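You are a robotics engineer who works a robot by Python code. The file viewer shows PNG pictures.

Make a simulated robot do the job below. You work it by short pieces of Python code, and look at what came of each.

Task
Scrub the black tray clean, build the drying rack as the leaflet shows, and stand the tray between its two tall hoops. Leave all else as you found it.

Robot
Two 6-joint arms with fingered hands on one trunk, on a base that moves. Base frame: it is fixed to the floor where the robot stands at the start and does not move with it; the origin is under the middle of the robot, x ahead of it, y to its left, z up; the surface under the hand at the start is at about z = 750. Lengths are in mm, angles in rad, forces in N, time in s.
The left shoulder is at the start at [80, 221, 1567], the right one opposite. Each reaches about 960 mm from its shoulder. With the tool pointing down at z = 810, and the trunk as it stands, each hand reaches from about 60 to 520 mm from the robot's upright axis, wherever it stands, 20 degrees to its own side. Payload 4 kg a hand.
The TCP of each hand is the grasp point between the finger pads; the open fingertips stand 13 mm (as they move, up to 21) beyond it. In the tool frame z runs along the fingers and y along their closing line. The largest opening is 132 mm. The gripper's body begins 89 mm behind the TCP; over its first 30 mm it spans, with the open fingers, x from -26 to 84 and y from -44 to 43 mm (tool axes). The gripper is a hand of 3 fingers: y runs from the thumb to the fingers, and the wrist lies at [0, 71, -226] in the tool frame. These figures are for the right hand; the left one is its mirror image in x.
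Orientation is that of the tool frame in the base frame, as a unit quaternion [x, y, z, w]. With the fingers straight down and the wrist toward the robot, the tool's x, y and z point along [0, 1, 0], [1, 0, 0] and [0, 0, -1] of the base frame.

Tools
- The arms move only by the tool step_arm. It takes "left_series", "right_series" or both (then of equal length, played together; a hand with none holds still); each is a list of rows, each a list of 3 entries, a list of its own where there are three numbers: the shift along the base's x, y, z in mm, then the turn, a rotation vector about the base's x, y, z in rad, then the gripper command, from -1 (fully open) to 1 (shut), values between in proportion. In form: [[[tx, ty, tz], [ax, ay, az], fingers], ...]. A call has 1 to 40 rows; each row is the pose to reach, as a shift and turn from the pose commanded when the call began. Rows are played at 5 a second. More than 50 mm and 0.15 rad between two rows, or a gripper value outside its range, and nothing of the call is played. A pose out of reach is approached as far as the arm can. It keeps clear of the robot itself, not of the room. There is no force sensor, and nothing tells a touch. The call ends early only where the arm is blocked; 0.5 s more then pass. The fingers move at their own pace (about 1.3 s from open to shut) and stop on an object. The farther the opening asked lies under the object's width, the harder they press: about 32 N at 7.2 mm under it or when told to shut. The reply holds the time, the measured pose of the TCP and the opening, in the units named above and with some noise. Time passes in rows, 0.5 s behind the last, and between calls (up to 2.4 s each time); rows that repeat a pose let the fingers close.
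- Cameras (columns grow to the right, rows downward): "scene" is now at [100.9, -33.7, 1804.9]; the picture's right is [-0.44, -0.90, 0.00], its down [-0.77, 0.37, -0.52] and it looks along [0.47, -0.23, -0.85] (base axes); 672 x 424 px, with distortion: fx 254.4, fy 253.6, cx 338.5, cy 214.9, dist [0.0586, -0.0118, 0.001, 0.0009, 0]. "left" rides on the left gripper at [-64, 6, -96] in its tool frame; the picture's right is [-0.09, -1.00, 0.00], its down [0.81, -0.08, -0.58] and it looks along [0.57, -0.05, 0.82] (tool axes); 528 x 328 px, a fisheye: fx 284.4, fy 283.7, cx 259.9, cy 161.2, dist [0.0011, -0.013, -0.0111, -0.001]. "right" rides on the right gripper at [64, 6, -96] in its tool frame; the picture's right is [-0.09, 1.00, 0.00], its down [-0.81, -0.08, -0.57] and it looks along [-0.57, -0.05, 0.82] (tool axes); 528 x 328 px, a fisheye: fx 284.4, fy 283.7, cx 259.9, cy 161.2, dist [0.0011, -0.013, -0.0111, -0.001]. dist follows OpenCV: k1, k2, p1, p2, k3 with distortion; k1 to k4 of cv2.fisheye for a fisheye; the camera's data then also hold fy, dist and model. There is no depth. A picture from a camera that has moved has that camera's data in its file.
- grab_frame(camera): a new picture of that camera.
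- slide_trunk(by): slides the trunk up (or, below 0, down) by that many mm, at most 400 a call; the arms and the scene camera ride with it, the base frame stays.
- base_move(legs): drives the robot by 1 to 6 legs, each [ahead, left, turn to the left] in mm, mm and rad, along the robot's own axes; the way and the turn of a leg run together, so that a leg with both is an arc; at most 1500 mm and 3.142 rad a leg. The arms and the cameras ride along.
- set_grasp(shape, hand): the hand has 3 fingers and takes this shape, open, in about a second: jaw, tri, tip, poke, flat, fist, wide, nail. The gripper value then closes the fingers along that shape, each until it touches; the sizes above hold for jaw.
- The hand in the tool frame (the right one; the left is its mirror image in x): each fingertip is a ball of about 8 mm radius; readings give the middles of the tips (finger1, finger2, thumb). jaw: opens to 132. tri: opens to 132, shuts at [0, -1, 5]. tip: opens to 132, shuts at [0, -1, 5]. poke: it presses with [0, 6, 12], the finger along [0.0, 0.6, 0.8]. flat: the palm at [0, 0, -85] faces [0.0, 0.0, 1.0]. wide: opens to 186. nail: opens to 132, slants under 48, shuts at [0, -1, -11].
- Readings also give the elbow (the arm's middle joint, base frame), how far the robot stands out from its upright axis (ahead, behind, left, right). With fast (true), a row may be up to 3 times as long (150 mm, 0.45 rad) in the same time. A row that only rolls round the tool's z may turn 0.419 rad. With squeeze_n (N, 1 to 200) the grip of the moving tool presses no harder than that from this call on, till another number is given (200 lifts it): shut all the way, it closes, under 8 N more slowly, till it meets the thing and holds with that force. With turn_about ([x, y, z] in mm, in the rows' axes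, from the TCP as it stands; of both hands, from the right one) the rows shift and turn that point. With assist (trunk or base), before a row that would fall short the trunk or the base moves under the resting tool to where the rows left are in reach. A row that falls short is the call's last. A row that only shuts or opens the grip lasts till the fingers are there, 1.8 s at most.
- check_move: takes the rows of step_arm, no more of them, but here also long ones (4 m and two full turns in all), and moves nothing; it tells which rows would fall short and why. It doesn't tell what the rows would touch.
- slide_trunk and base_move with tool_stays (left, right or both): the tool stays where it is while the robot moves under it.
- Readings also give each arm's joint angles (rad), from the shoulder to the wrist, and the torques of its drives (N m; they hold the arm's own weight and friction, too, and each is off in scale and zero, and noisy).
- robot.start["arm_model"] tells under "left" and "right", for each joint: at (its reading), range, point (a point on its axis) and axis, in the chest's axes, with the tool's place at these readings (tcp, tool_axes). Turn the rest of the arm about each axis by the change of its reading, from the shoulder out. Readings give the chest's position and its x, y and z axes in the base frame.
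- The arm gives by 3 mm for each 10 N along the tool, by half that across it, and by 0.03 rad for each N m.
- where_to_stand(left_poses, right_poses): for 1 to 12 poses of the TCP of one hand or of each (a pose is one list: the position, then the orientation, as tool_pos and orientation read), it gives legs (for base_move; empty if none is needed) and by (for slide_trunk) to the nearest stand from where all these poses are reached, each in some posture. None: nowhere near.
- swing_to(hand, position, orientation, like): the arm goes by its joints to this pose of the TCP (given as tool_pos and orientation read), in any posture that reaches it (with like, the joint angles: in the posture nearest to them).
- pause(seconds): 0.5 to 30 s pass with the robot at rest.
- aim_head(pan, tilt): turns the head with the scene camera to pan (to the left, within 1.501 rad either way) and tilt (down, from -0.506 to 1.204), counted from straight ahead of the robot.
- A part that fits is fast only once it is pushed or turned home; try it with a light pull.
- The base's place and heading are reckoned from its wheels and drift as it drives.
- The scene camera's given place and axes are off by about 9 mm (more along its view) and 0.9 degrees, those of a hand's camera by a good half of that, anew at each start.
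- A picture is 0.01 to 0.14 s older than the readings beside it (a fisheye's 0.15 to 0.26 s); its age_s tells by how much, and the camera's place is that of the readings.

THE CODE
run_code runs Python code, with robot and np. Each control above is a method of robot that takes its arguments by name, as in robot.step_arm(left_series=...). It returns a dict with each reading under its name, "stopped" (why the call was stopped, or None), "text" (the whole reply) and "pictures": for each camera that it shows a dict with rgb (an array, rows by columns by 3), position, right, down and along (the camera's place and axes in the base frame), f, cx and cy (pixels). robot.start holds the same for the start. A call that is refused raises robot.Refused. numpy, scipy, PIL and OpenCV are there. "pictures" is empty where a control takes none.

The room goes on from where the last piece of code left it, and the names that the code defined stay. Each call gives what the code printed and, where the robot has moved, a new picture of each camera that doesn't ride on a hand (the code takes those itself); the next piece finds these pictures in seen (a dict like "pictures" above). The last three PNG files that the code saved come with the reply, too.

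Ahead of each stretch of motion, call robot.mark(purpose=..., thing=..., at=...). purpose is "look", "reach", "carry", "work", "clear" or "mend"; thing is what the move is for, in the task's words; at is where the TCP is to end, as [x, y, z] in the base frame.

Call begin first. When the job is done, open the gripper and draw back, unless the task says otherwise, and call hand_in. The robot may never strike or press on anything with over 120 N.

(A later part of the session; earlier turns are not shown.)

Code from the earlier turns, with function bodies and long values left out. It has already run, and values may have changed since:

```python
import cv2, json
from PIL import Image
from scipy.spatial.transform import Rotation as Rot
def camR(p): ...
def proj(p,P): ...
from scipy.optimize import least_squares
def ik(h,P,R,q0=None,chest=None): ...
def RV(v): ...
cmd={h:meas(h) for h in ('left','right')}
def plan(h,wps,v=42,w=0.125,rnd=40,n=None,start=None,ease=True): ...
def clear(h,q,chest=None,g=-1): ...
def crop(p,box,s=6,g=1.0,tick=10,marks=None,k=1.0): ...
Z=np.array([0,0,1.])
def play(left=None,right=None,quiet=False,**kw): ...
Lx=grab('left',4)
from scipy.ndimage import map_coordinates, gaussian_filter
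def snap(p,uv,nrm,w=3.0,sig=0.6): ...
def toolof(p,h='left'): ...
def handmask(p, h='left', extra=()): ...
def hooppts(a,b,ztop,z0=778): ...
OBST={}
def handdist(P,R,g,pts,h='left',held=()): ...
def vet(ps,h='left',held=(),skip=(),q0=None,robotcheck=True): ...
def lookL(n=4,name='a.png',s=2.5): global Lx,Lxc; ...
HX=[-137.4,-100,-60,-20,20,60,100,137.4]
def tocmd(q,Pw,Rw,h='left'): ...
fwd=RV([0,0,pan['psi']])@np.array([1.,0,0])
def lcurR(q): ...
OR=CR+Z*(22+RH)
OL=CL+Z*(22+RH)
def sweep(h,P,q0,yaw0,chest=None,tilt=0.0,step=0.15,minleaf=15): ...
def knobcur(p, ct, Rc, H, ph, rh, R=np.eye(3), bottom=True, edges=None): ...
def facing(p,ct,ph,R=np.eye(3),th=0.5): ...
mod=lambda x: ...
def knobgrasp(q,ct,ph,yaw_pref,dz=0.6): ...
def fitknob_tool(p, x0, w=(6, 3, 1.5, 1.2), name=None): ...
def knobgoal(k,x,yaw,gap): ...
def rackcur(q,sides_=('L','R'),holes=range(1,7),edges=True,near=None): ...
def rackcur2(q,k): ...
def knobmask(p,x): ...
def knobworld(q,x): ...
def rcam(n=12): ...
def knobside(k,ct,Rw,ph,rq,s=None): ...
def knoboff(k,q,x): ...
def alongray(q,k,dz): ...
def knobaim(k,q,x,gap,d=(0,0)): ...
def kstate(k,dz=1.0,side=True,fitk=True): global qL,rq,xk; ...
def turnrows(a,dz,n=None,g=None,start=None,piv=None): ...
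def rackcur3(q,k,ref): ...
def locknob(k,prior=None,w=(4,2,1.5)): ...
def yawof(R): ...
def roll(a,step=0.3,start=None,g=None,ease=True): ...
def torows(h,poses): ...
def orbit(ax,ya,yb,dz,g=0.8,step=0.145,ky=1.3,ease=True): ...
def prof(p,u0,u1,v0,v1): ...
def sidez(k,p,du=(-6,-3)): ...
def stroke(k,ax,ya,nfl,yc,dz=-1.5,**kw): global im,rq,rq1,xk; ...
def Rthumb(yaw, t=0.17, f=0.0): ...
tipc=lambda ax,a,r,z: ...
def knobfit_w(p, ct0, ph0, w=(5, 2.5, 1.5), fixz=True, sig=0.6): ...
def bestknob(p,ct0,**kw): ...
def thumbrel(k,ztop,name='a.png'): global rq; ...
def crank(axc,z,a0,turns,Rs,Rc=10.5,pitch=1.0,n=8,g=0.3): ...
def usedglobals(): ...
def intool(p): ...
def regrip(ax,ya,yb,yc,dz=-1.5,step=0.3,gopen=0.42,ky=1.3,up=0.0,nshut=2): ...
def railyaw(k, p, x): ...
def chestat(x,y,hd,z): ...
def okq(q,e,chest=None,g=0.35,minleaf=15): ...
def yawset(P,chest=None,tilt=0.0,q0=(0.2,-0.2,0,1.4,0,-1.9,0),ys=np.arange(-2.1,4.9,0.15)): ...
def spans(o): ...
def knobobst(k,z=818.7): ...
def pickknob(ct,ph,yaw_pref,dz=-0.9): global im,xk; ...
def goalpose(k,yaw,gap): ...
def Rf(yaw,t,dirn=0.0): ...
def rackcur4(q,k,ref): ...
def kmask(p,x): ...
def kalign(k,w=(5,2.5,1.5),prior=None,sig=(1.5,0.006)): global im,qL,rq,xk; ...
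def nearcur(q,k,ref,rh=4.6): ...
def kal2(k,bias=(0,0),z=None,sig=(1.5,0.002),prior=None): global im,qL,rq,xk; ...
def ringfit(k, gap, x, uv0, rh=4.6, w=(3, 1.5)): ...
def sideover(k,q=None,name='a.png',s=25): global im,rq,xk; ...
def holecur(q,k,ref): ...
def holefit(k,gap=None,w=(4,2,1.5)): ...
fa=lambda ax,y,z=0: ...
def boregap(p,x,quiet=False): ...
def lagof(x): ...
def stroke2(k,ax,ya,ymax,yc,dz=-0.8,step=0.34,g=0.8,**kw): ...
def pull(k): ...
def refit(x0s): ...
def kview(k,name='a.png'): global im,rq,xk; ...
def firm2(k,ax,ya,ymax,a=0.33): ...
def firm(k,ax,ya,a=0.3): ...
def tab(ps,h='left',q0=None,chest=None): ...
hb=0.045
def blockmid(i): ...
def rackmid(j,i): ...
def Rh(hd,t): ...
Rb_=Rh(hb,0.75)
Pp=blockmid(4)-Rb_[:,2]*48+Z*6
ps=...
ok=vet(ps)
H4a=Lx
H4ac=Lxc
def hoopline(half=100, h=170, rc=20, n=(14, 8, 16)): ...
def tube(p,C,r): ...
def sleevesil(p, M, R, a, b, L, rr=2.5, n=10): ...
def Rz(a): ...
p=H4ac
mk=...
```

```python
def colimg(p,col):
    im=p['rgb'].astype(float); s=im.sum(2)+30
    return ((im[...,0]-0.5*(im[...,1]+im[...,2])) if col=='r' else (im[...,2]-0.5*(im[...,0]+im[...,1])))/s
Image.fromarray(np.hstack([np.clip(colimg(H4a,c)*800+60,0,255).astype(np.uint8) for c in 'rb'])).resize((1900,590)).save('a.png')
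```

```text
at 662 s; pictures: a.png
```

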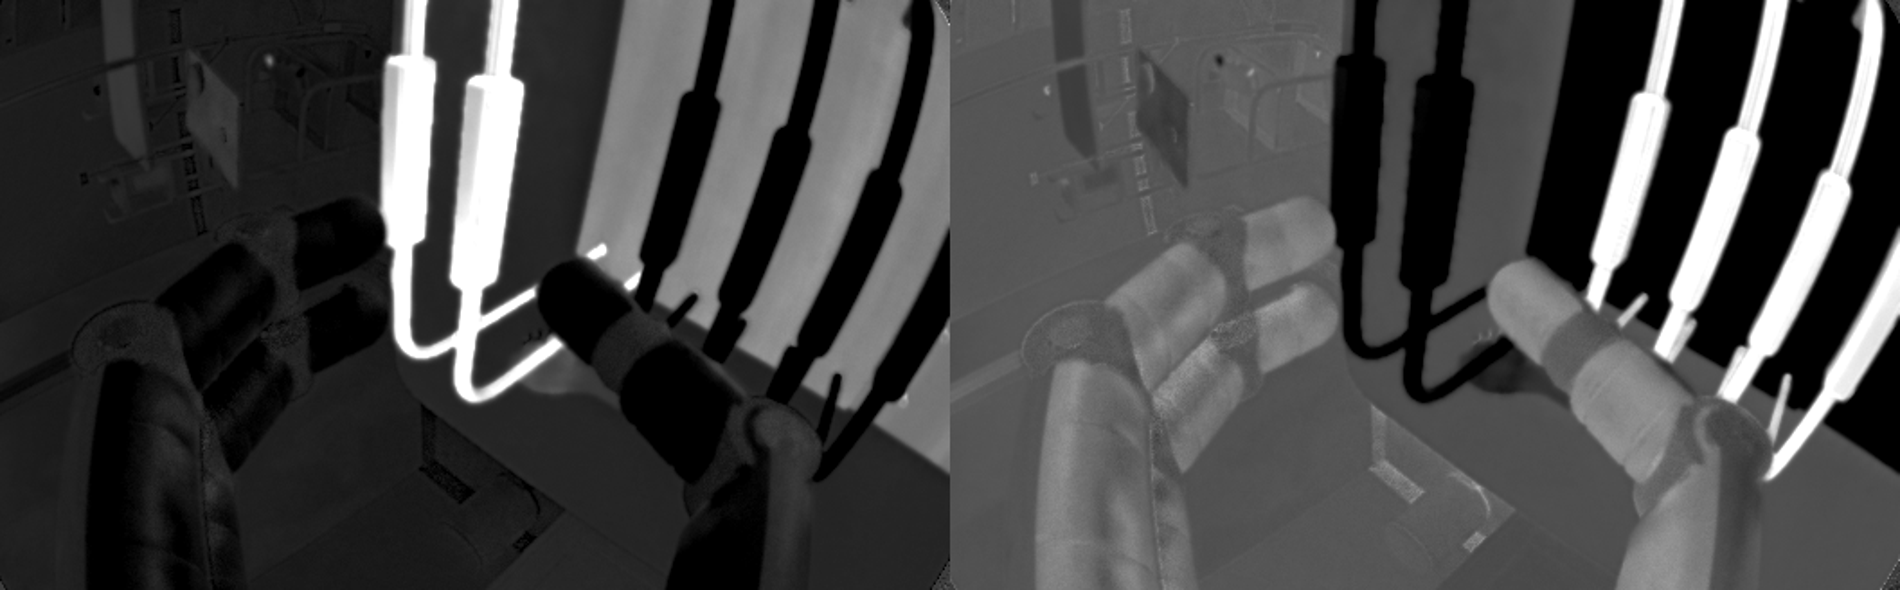

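```python
def rays(p,uv):
    K=np.array([[p['f'],0,p['cx']],[0,p['fy'],p['cy']],[0,0,1.]]); pt=np.array(uv,float)[None]
    q=cv2.fisheye.undistortPoints(pt,K,np.array(p['dist'],float))[0] if p['model']=='fisheye' else cv2.undistortPointsIter(pt.transpose(1,0,2),K,np.array(p['dist'],float),None,None,(3,100,1e-9))[:,0]
    d=np.c_[q,np.ones(len(q))]@camR(p); return d/np.linalg.norm(d,axis=1)[:,None]
def coledges(p,col,thr=None,mask=None,step=2):
    c=gaussian_filter(colimg(p,col),0.6); thr=thr or {'r':0.12,'b':0.125}[col]
    m=(c>thr).astype(np.uint8); cs,_=cv2.findContours(m,cv2.RETR_LIST,cv2.CHAIN_APPROX_NONE)
    gy,gx=np.gradient(gaussian_filter(m.astype(float),1.3)); out=[]
    for k in cs:
        if len(k)<20: continue
        out.append(k[::step,0].astype(float))
    uv=np.vstack(out); H,W=m.shape; uv=uv[(uv[:,0]>2)&(uv[:,0]<W-3)&(uv[:,1]>2)&(uv[:,1]<H-3)]
    i=uv.astype(int); n=-np.c_[gx[i[:,1],i[:,0]],gy[i[:,1],i[:,0]]]; n/=np.linalg.norm(n,axis=1)[:,None]+1e-9
    e,g=snap(p,uv,n,2.0); k=g>4
    if mask is not None: k&=~mask[i[:,1],i[:,0]]
    return e[k]
HP=dict(r=4.,a=14.,b=14.,L=58.,rc=20.,half=100.,rr=2.5,hr=188.,hbl=116.,dz=0.)
def hsdf(X,P,h):
    # X local: origin bar middle, x fwd, y left, z up
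    x=X[...,0]; y=np.abs(X[...,1]); z=X[...,2]; cy=P['half']-P['rc']; qy=y-cy; qz=z+P['rc']
    d=np.hypot(np.maximum(qy,0),np.maximum(qz,0))+np.minimum(np.maximum(qy,qz),0)-P['rc']
    t=np.sqrt(d*d+x*x)-P['r']; lo=-h-z; t=np.where(lo>0,np.hypot(np.maximum(t,0),lo),np.maximum(t,lo))
    q=np.stack([np.abs(x)-P['a']/2,y-P['L']/2,np.abs(z-P['dz'])-P['b']/2],-1)+P['rr']
    s=np.linalg.norm(np.maximum(q,0),axis=-1)+np.minimum(q.max(-1),0)-P['rr']
    return np.minimum(t,s)
def hfit(obs,model,x0,prior=None,gates=(5,2.5,1.2,1.0),verbose=True,tr=(60,420)):
    # obs: list of (picture fn or picture, uv, col); model(x)-> (P, list of (M,R,h,col))
    x=np.array(x0,float); ts=np.arange(tr[0],tr[1],1.0); D=[rays(p,uv) for p,uv,c in obs]
    for gate in gates:
        P,Hs=model(x); sel=[]
        for (p,uv,c),d in zip(obs,D):
            X=p['position']+d[:,None,:]*ts[None,:,None]; best=np.full(len(d),1e9); bi=np.full(len(d),-1); bt=np.zeros(len(d))
            for j,(M,R,h,cc) in enumerate(Hs):
                if cc!=c: continue
                s=hsdf((X-M)@R,P,h); i=(s/ts).argmin(1); v=s[np.arange(len(d)),i]/ts[i]*284
                k=np.abs(v)<np.abs(best); best[k]=v[k]; bi[k]=j; bt[k]=ts[i][k]
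            k=np.abs(best)<gate*1.8; sel.append((p['position']+d[k,None,:]*(bt[k,None]+np.arange(-3,3.1,.5))[...,None],bi[k],bt[k],uv[k]))
        def f(x,pr=True):
            P,Hs=model(x); out=[]
            for X,bi,bt,uv in sel:
                r=np.zeros(len(bi))
                for j in np.unique(bi):
                    k=bi==j; M,R,h,cc=Hs[j]; r[k]=hsdf((X[k]-M)@R,P,h).min(1)/bt[k]*284
                out.append(r)
            if prior and pr: out.append(np.array(prior(x),float))
            return np.concatenate(out)
        s=least_squares(f,x,loss='soft_l1',f_scale=0.3,x_scale='jac',max_nfev=25); x=s.x
    global HFsel; HFsel=sel
    if verbose: print('hfit',np.round(x,3).tolist(),'n',[len(a[1]) for a in sel],'of',[len(o[1]) for o in obs],'rms',round(float(np.sqrt(np.mean(f(x,False)**2))),2))
    return x
p=H4ac; hm=handmask(H4a)
er=coledges(p,'r',mask=hm); eb=coledges(p,'b',mask=hm)
Image.fromarray(crop(p,(190,0,528,280),5.5,.85,20,np.vstack([er,eb]))).save('a.png')
def mblock(x):
    P=dict(HP,r=x[6],a=x[7],b=x[8],L=x[9],rc=x[10],rr=x[11]); R=Rz(x[2]); Hs=[]
    for i in range(6):
        zt=x[4] if i>=4 else x[5]; Hs.append((np.array([x[0],x[1],zt])+R[:,0]*x[3]*(i-4),R,zt-779,'r' if i>=4 else 'b'))
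    return P,Hs
M=blockmid(4); xb=hfit([(p,er,'r'),(p,eb,'b')],mblock,[M[0]-1.5,M[1],hb,35.3,948,876,4,14,14,58,20,2.5],prior=lambda x:[(x[11]-2.5)*1],gates=(6,4,2.5,1.2,1.0))
```

```text
hfit [781.555, 639.193, 0.045, 35.164, 949.549, 879.683, 3.64, 12.026, 15.092, 68.703, -31991.533, 3.307] n [485, 683] of [510, 691] rms 0.38
at 662 s; pictures: a.png
```

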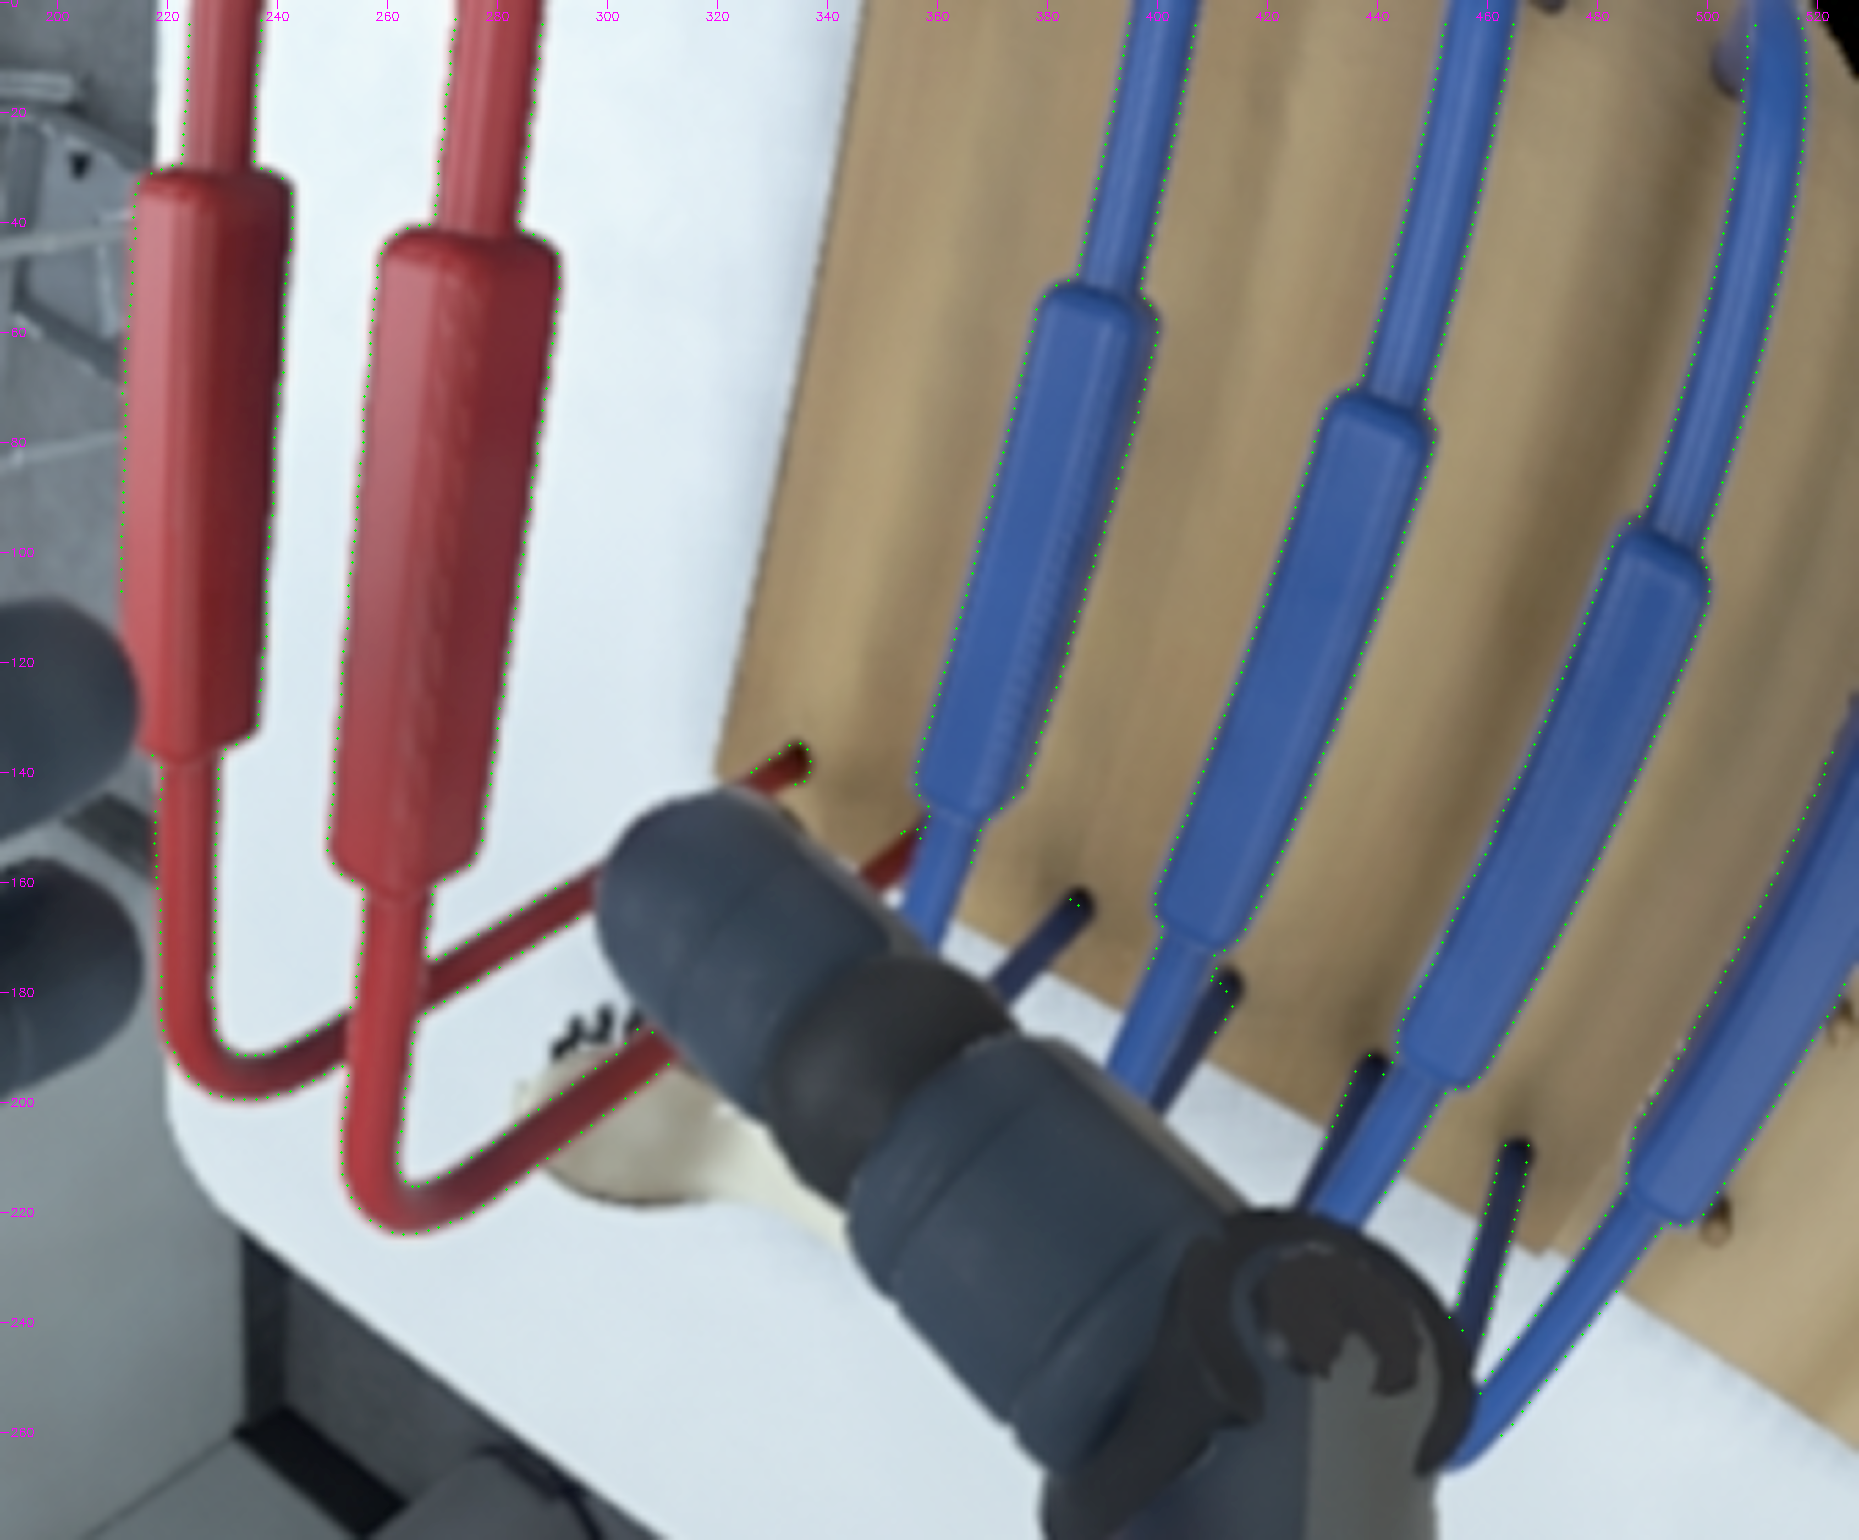

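```python
xb=hfit([(p,er,'r'),(p,eb,'b')],mblock,[781.5,639.2,.045,35.2,949.5,879.7,3.6,12,15,68.7,24,3],prior=lambda x:[(x[11]-2.5)*1,(x[10]-24)*.2],gates=(4,2.5,1.2,1.0))
def hdraw(p,P,Hs,box,s=5,name='a.png',g=.85):
    mk=[]
    for M,R,h,c in Hs:
        for k,C in hoopline(P['half'],h,P['rc'],(40,12,20)).items():
            for T in tube(p,M+C@R.T,P['r']): mk+=list(proj(p,T))
        for T in sleevesil(p,M,R,P['a'],P['b'],P['L'],P['rr']): mk+=list(proj(p,T))
    im=crop(p,box,s,g,20,mk)
    if name: Image.fromarray(im).save(name)
    return im
_=hdraw(p,*mblock(xb),(190,0,528,280),5.5)
```

```text
hfit [781.353, 639.016, 0.045, 35.08, 949.82, 880.149, 3.624, 11.997, 15.089, 68.539, 26.756, 3.325] n [508, 686] of [510, 691] rms 0.35
at 662 s; pictures: a.png
```

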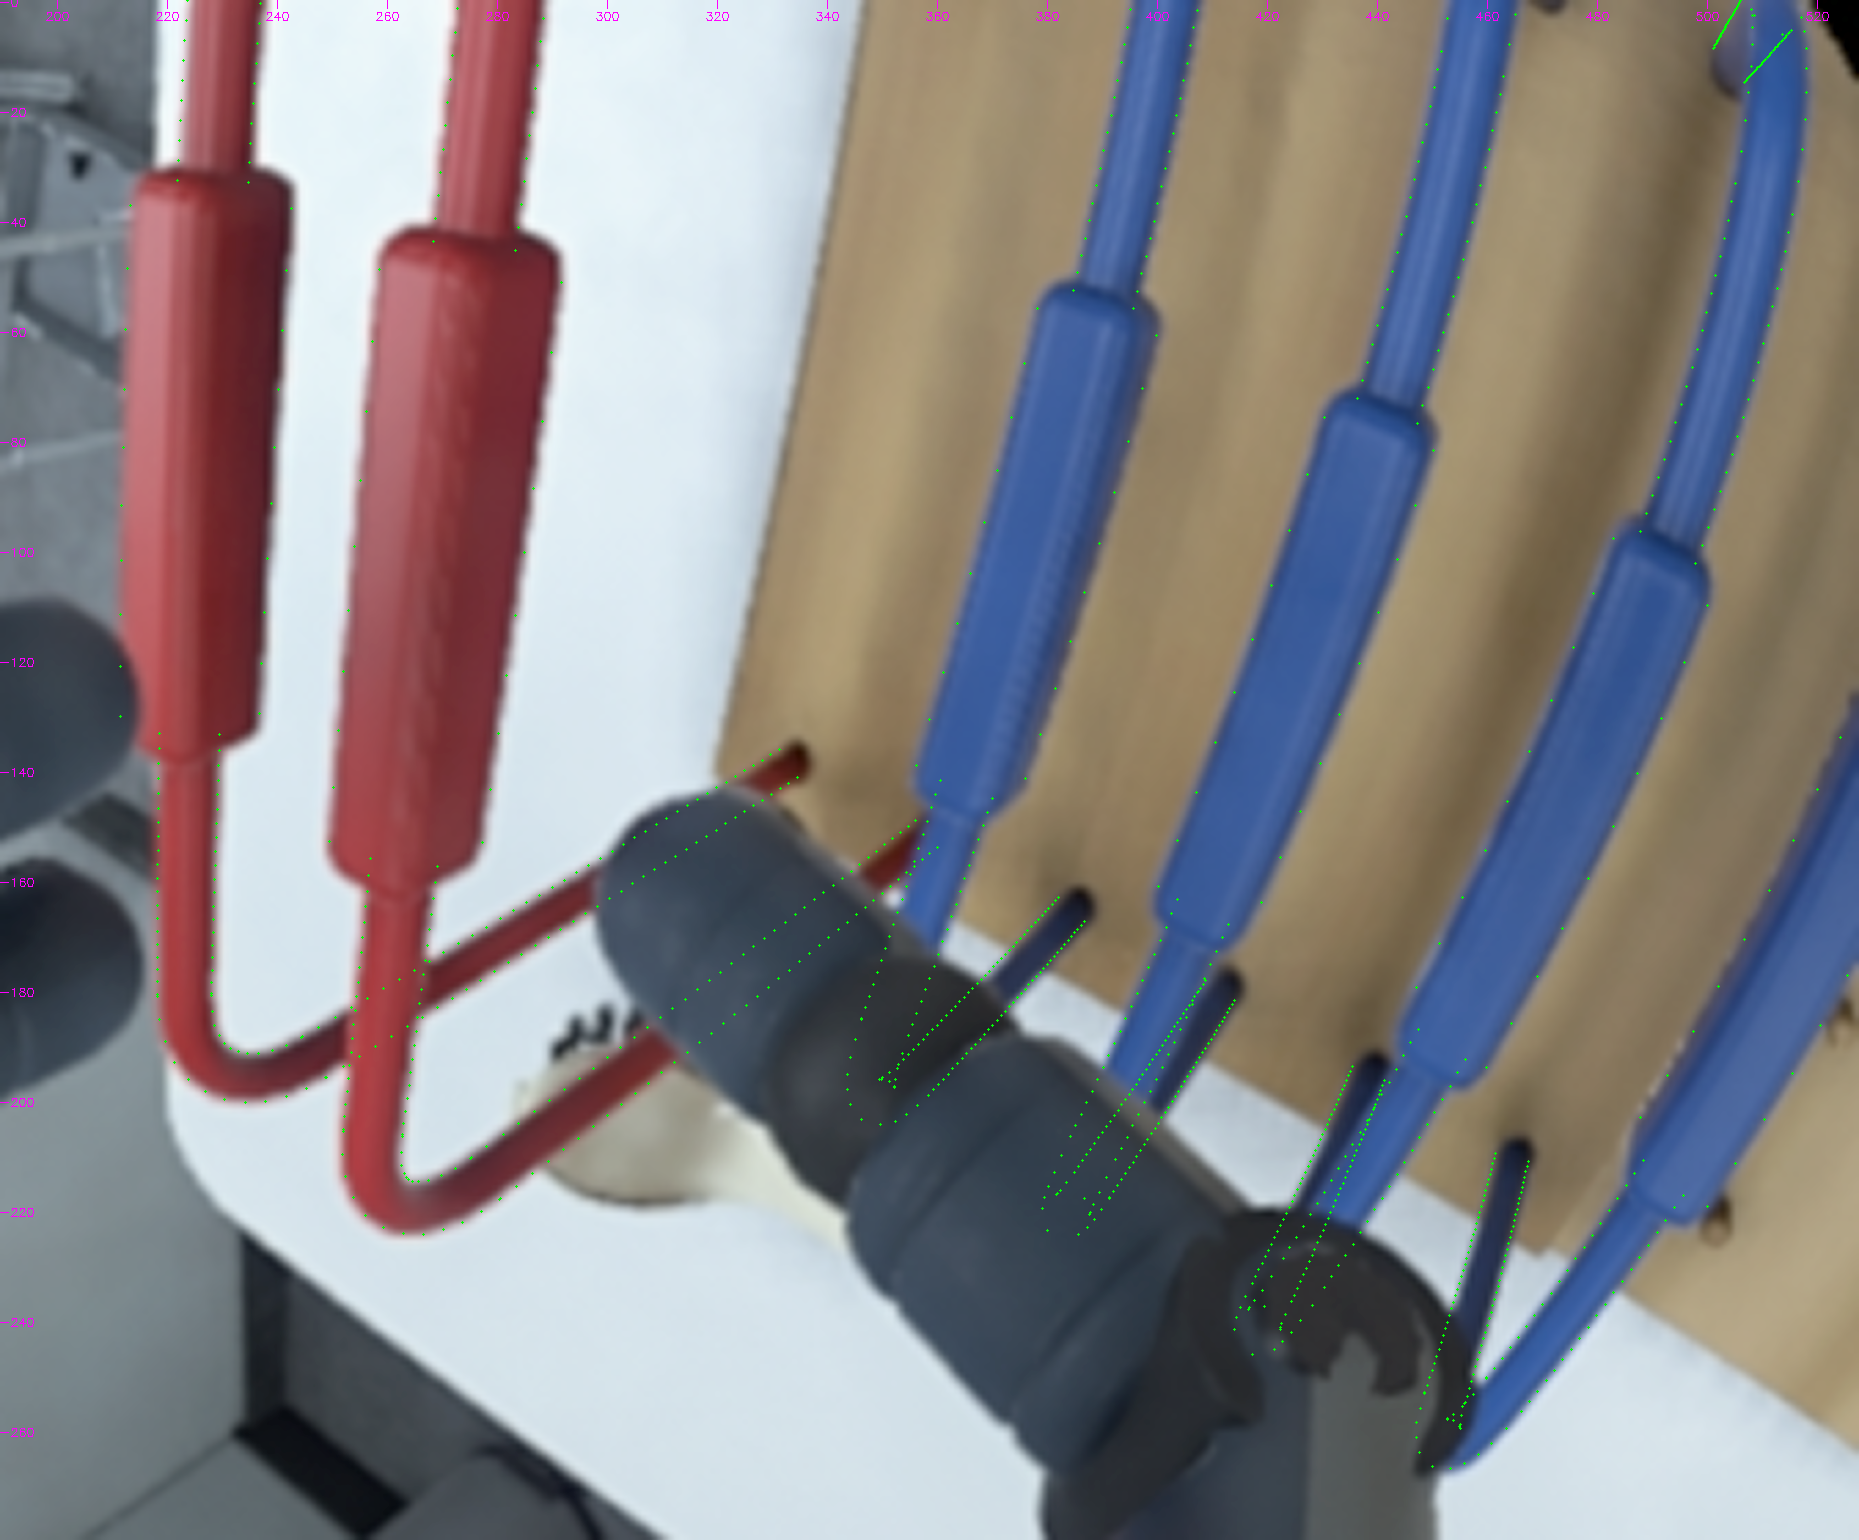

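```python
HP.update(r=3.6,a=12.,b=15.1,L=68.6,rc=26.7,rr=3.3)
XB=xb.copy()
def blockmid(i): return np.array([XB[0],XB[1],XB[4] if i>=4 else XB[5]])+Rz(XB[2])[:,0]*35.05*(i-4)
for i in range(6):
    M=blockmid(i); l=Rz(hb)[:,1]; OBST['hoop%d'%i]=hooppts((M-100*l)[:2],(M+100*l)[:2],M[2]+2)
TG=0.93; CT=np.array([0,-0.5,4.6])
Rg=Rh(hb,TG); Pw=blockmid(4)-Rg@CT
Pg,Rgc=tocmd(H4ac,Pw,Rg); print(Pw,Pg,Rot.from_matrix(Rgc@Rg.T).as_rotvec())
ps=plan('left',[(Pg-Rgc[:,2]*20,Rgc,0.5),(Pg,Rgc,0.5)],v=16,w=0.08,rnd=12); ok=vet(ps,skip=('hoop4',)); print(ok,len(ps)); tab(ps)
print([round(handdist(*q,OBST['hoop4'])-8,1) for q in ps])
hr=-0.193
for t in (0.75,0.93):
  for j,i in ((6,4),(5,4),(4,0),(3,0),(2,0),(1,0)):
    R=Rh(hr,t); P=0.5*(OL+OR)+fwd*HX[j]; P[2]=803.7+(171 if i>=4 else 101); P=P-R@CT
    q,e=ik('left',P,R,np.array([-0.1,0.1,0,1.5,0,-1.6,-1.2]),None); print(t,j,np.round(P),np.round(q,2),round(e,1),int(clear('left',q,None,0.7)['leaf']))
```

```text
[777.97 638.86 952.97] [776.43 636.2  953.12] [-0.01  0.    0.  ]
left rows 5 worst err 0.0 max jump 0.07 end [ 1.54  0.05  0.    1.45  0.22 -1.43 -1.25] min [ 1.53  0.03  0.    1.45  0.08 -1.61 -1.27] max [ 1.57  0.05  0.    1.6   0.22 -1.43 -1.22]
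  leaf 123 arms 305 {'hoop3': (32, 4), 'hoop5': (15, 4)} every row is in reach
True 5
1 [754 639 984] 1.62 [ 1.53  0.05  1.6   0.08 -1.61 -1.22] 131
2 [757 637 975] 1.62 [ 1.55  0.04  1.56  0.15 -1.55 -1.24] 127
3 [763 636 965] 1.62 [ 1.57  0.03  1.51  0.21 -1.48 -1.27] 123
4 [773 636 956] 1.62 [ 1.55  0.04  1.47  0.22 -1.44 -1.26] 123
5 [776 636 953] 1.62 [ 1.54  0.05  1.45  0.22 -1.43 -1.25] 123
[np.float64(26.7), np.float64(20.6), np.float64(12.7), np.float64(6.3), np.float64(5.8)]
0.75 6 [926.  93. 978.] [-0.17 -0.13  0.    1.77 -0.01 -1.6   0.24] 0.0 116
0.75 5 [887. 101. 978.] [-0.2  -0.23  0.    1.87 -0.02 -1.59  0.27] 0.0 109
0.75 4 [848. 108. 908.] [-0.25 -0.3   0.    1.72 -0.02 -1.37  0.32] 0.0 87
0.75 3 [809. 116. 908.] [-0.3  -0.4   0.    1.79 -0.02 -1.34  0.38] 0.0 96
0.75 2 [769. 124. 908.] [-0.38 -0.49  0.    1.85 -0.02 -1.31  0.46] 0.0 70
0.75 1 [730. 131. 908.] [-0.5  -0.58  0.    1.89 -0.03 -1.27  0.58] 0.0 35
0.93 6 [926.  93. 978.] [-0.2  -0.22  0.    1.79 -0.06 -1.35  0.28] 0.0 101
0.93 5 [887. 101. 978.] [-0.24 -0.32  0.    1.88 -0.07 -1.34  0.32] 0.0 103
0.93 4 [847. 109. 908.] [-0.3  -0.37  0.    1.7  -0.09 -1.12  0.4 ] 0.0 86
0.93 3 [808. 116. 908.] [-0.38 -0.46  0.    1.76 -0.11 -1.09  0.49] 0.0 78
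0.93 2 [769. 124. 908.] [-0.49 -0.55  0.    1.81 -0.14 -1.07  0.62] 0.0 42
0.93 1 [730. 132. 908.] [-0.67 -0.63  0.    1.84 -0.18 -1.05  0.82] 0.0 6
at 662 s; pictures: scene
```

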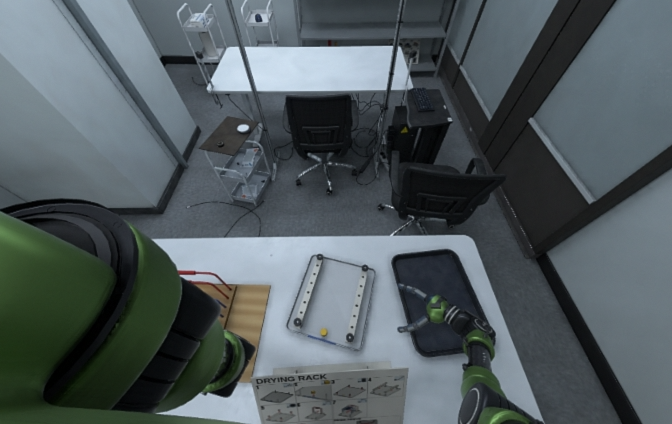

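```python
robot.mark(purpose='reach',thing='first red hoop',at=list(np.round(Pg)))
if ok: play(left=ps)
lookL(6,None)
H4b=Lx; H4bc=Lxc; p=Lxc; hm=handmask(Lx)
erb=coledges(p,'r',mask=hm); ebb=coledges(p,'b',mask=hm)
xb2=hfit([(p,erb,'r'),(p,ebb,'b')],mblock,XB,prior=lambda x:[(x[11]-3.3)*3,(x[10]-26.7)*.5],gates=(4,2.5,1.2,1.0))
Pt,Tt=toolof(p); print('sleeve in tool',(np.array([xb2[0],xb2[1],xb2[4]])-Pt)@Tt,'bar dir',Rz(xb2[2])[:,1]@Tt,'up',Z@Tt)
_=hdraw(p,*mblock(xb2),(100,0,528,328),4.4)
```

```text
left t 663.2 pos [774.2 638.  952.2] err [-2.23  1.8  -0.92] rot [0.005, -0.002, -0.0] gap 32.9 q [ 1.55  0.05  0.    1.44  0.23 -1.42 -1.26] tq [-0.55  7.82  0.54  5.12  0.33  0.19 -0.02]
cam-cmd [-0.24  1.67 -2.1 ] [[-12.0, 24.6, 4.9], [11.7, 24.0, 4.7], [0.5, -26.8, 4.2]] 32.9
hfit [781.479, 638.13, 0.043, 35.071, 948.935, 879.373, 3.657, 12.291, 15.66, 69.147, 26.925, 4.146] n [614, 485] of [631, 546] rms 0.42
sleeve in tool [0.02 1.48 5.5 ] bar dir [1. 0. 0.] up [-0.   0.8 -0.6]
at 663 s; pictures: scene, a.png
```

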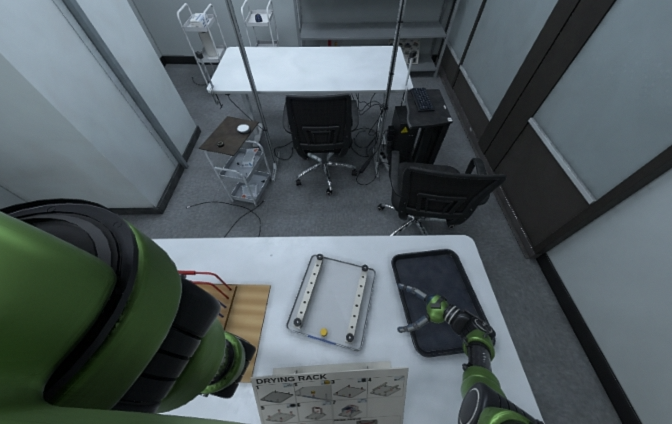

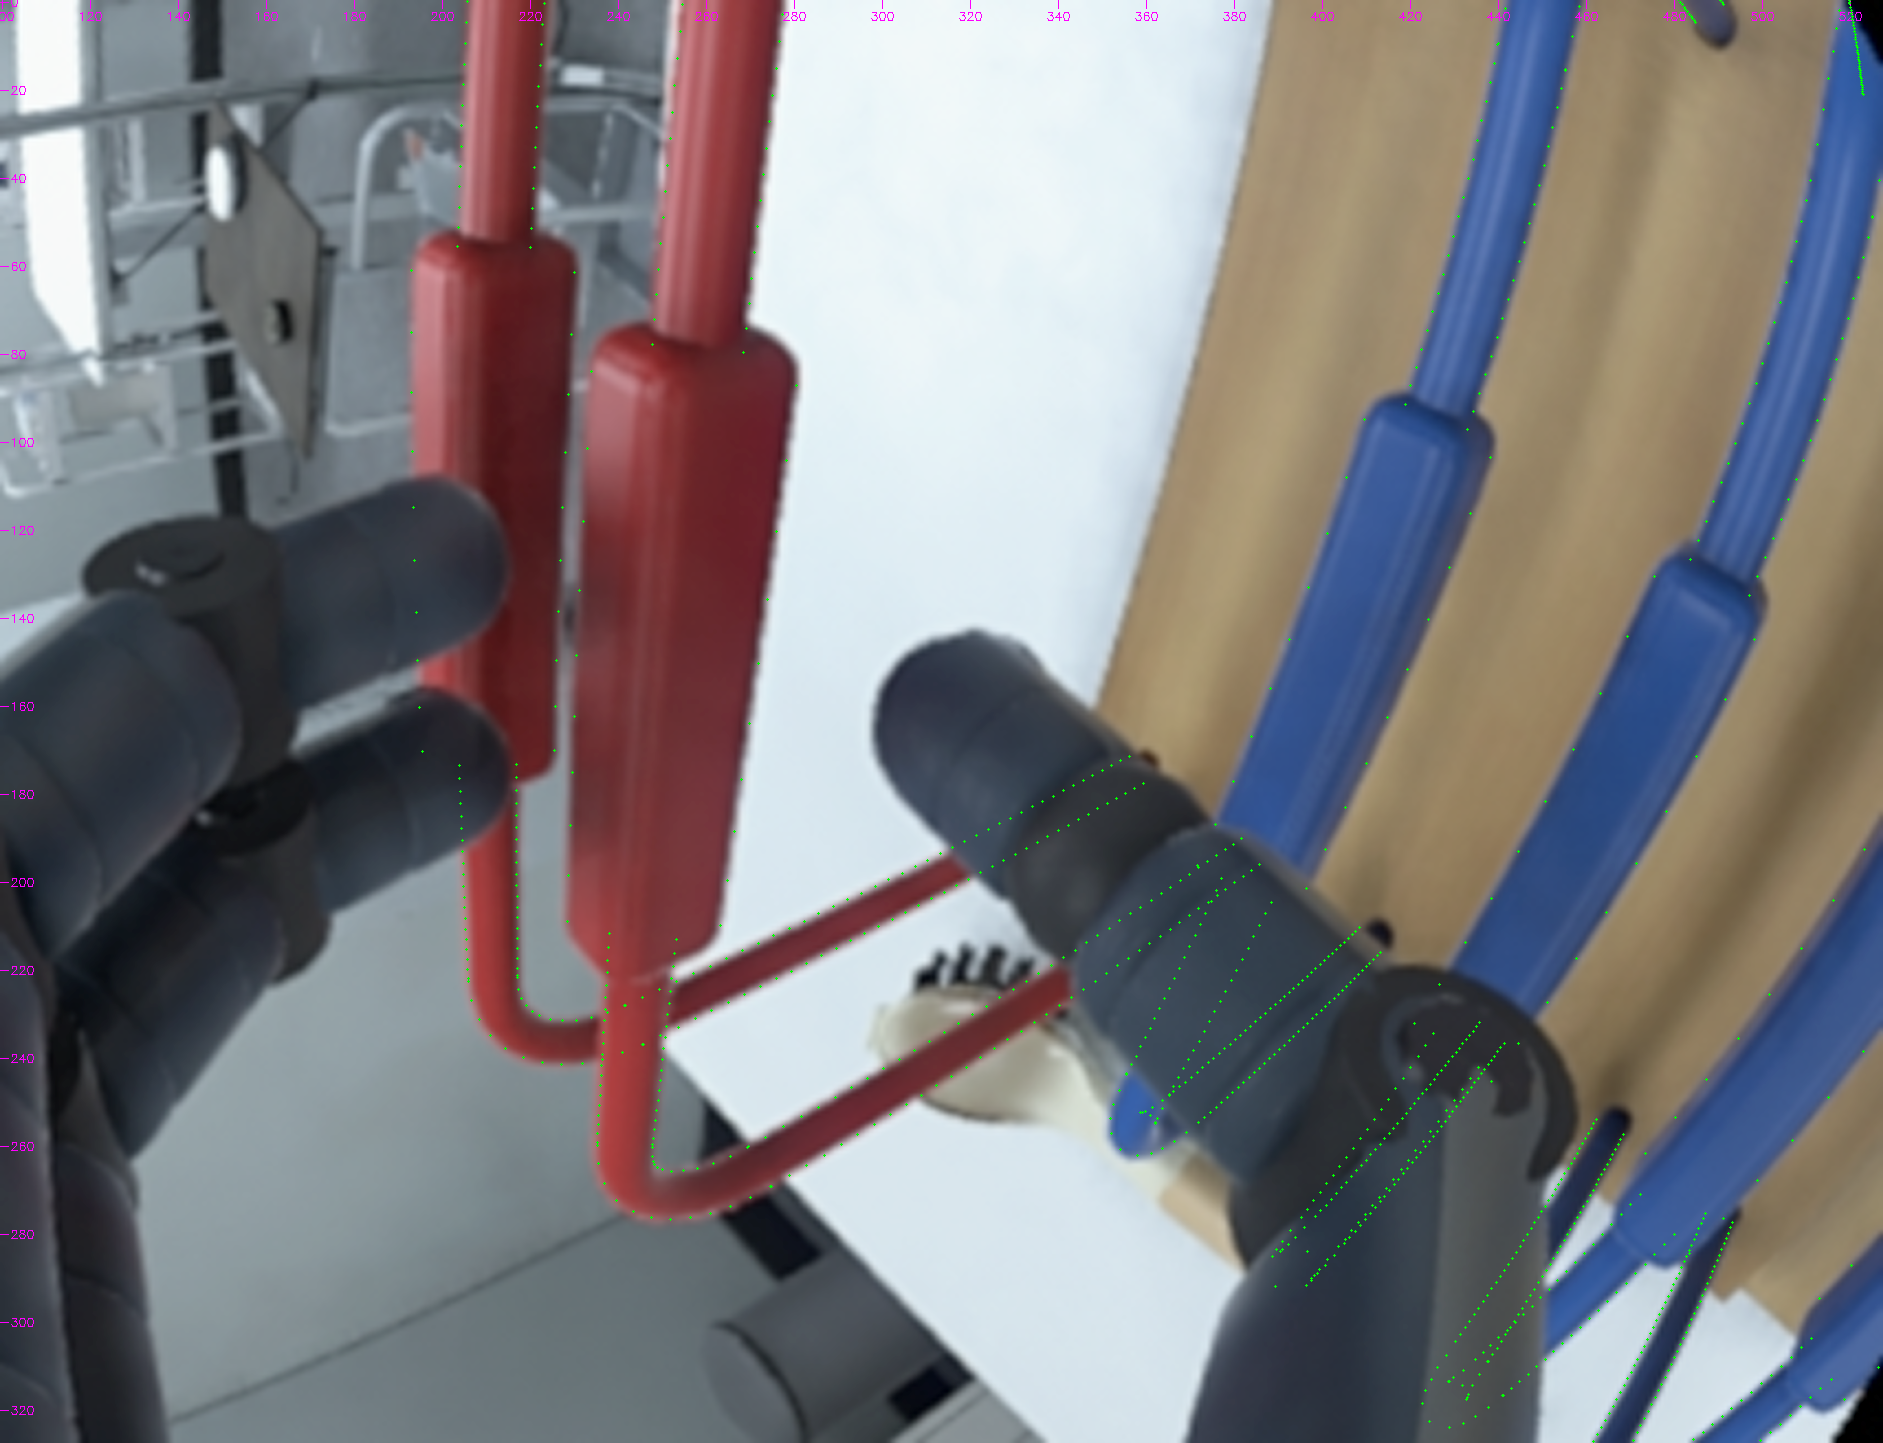

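```python
HP.update(r=3.6,a=12.2,b=15.6,L=69.1,rc=26.8,rr=4.0)
P1=cmd['left'][0]+np.array([2.3,0,1.6]); R1=cmd['left'][1]
robot.mark(purpose='reach',thing='first red hoop',at=list(np.round(P1)))
play(left=[(P1,R1,0.52),(P1,R1,0.52),(P1,R1,1.0)],squeeze_n=9)
def mone(M0,R0,h,col,others=()):
    def m(x):
        return HP,[(M0+x[:3],R0@RV(x[3:6]),h,col)]+list(others)
    return m
lookL(6,None); p=Lxc; hm=handmask(Lx); H4c=Lx; H4cc=Lxc
e=coledges(p,'r',mask=hm); M0=np.array([xb2[0],xb2[1],xb2[4]]); R0=Rz(xb2[2])
def mtwo(x): return HP,[(M0+x[:3],R0@RV(x[3:6]),185,'r'),(M0+R0[:,0]*35.05+x[6:9],R0,170,'r')]
x=hfit([(p,e,'r')],mtwo,np.zeros(9),prior=lambda x:list(x[:3]*.1)+list(x[3:6]*10)+list(x[6:]*.1),gates=(4,2.5,1.2,1.0))
Pt,Tt=toolof(p); print('sleeve in tool',(M0+x[:3]-Pt)@Tt)
_=hdraw(p,*mtwo(x),(100,0,528,328),4.4)
```

```text
left t 665.4 pos [776.9 638.8 955.7] err [-1.83  2.6   0.98] rot [0.007, -0.004, 0.001] gap 14.5 q [ 1.54  0.06  0.    1.45  0.23 -1.42 -1.26] tq [-0.15  6.25  0.52  4.31 -0.17 -0.05 -0.05]
cam-cmd [-0.05  2.61 -0.46] [[-11.9, 13.7, 4.5], [12.5, 13.9, 4.0], [0.5, -11.9, 2.3]] 14.5
hfit [3.369, 0.432, 0.687, -0.005, 0.028, -0.005, -0.13, 0.847, 0.034] n [414] of [432] rms 0.4
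sleeve in tool [-0.53 -0.08  7.71]
at 665 s; pictures: scene, a.png
```

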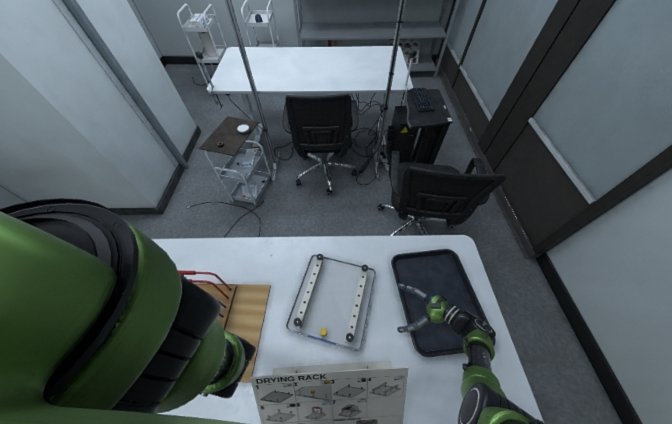

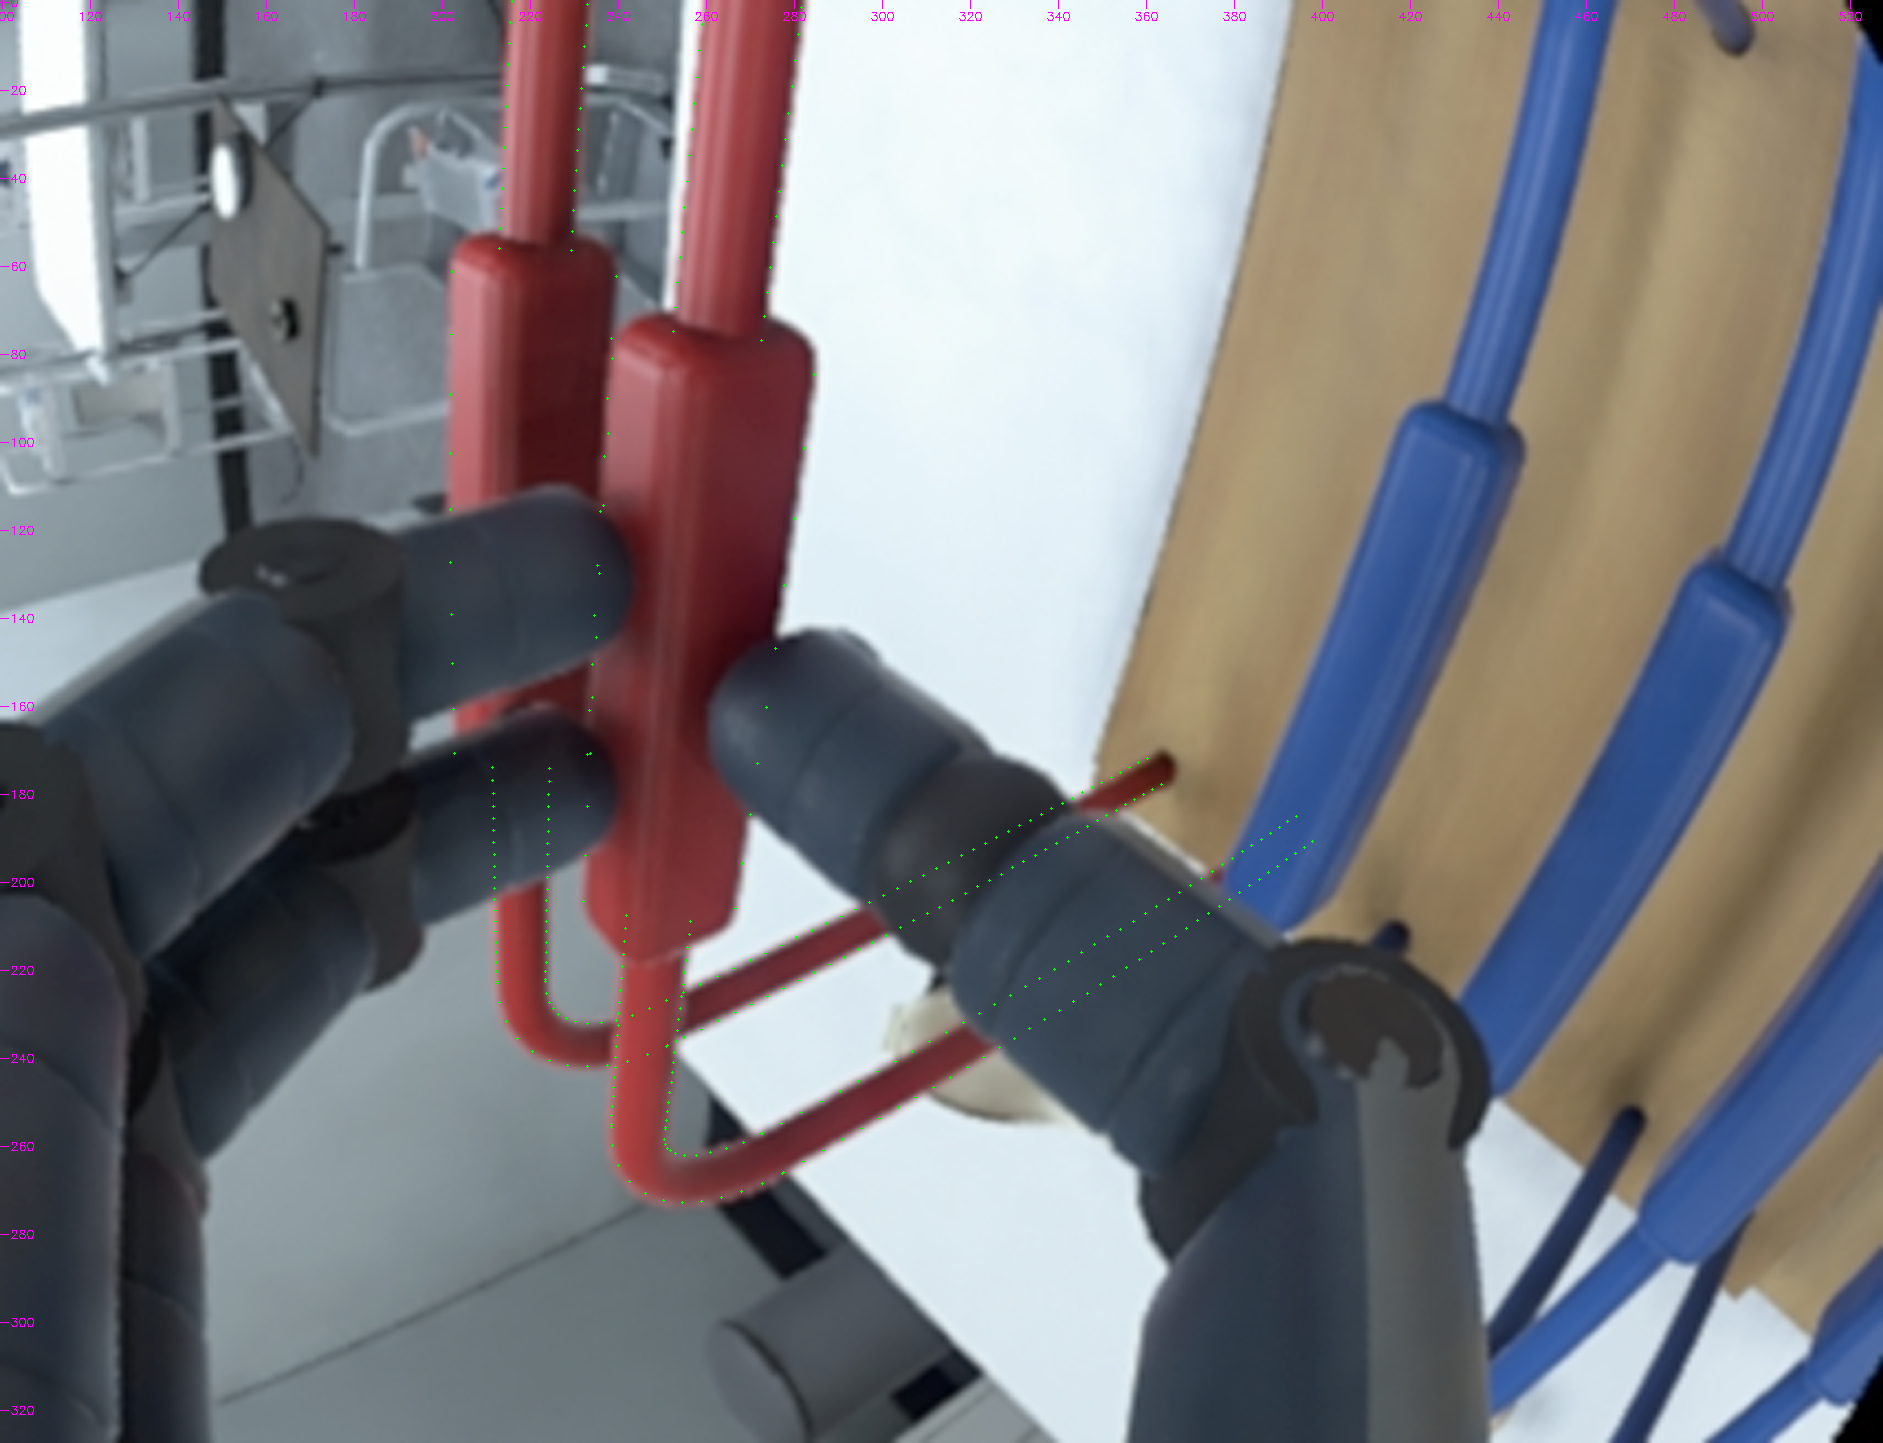

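```python
robot.mark(purpose='mend',thing='first red hoop',at=list(np.round(P1+R1[:,2]*3)))
P2=P1+R1[:,2]*3.0
play(left=[(P1,R1,0.58),(P2,R1,0.58),(P2,R1,0.58)])
def hlook(M0,R0,h,col,oth=(),name='a.png',box=(100,0,528,328),s=4.4,n=6,x0=None,fixrot=10):
    lookL(n,None); p=Lxc; e=coledges(p,col,mask=handmask(Lx))
    def m(x): return HP,[(M0+x[:3],R0@RV(x[3:6]),h,col)]+[(o[0]+x[6:9],)+tuple(o[1:]) for o in oth]
    x=hfit([(p,e,col)],m,np.zeros(9) if x0 is None else x0,prior=lambda x:list(x[:3]*.1)+list(x[3:6]*fixrot)+list(x[6:]*.1),gates=(5,3,2,1.2,1.0))
    Pt,Tt=toolof(p); M=M0+x[:3]; R=R0@RV(x[3:6]); print('sleeve',M,'in tool',(M-Pt)@Tt,'lean',np.round(Rot.from_matrix(Rz(np.arctan2(R[1,0],R[0,0])).T@R).as_rotvec(),4).tolist(),'heading',round(np.arctan2(R[1,0],R[0,0]),4))
    if name: hdraw(p,*m(x),box,s,name)
    return M,R,(M-Pt)@Tt,Tt.T@R
hk=hlook(M0+np.array([2,0,0]),R0,185,'r',[(M0+R0[:,0]*35.05,R0,170,'r')])
```

```text
left t 667.1 pos [779.7 638.1 951. ] err [-1.43  1.8  -1.93] rot [0.004, -0.001, 0.001] gap 27.1 q [ 1.54  0.06  0.    1.43  0.22 -1.42 -1.25] tq [-0.55  7.98  0.49  5.11  0.36  0.19 -0.01]
cam-cmd [-1.23  1.84 -0.93] [[-11.7, 22.1, 6.4], [11.9, 22.4, 4.7], [-0.3, -22.9, 4.5]] 27.1
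hfit [2.128, 0.113, 0.437, 0.001, 0.026, 0.001, 0.009, 0.047, 0.364] n [509] of [526] rms 0.38
sleeve [785.61 638.24 949.37] in tool [-0.15  1.3   6.15] lean [0.0014, 0.0257, -0.0] heading 0.0439
at 667 s; pictures: scene, a.png
```

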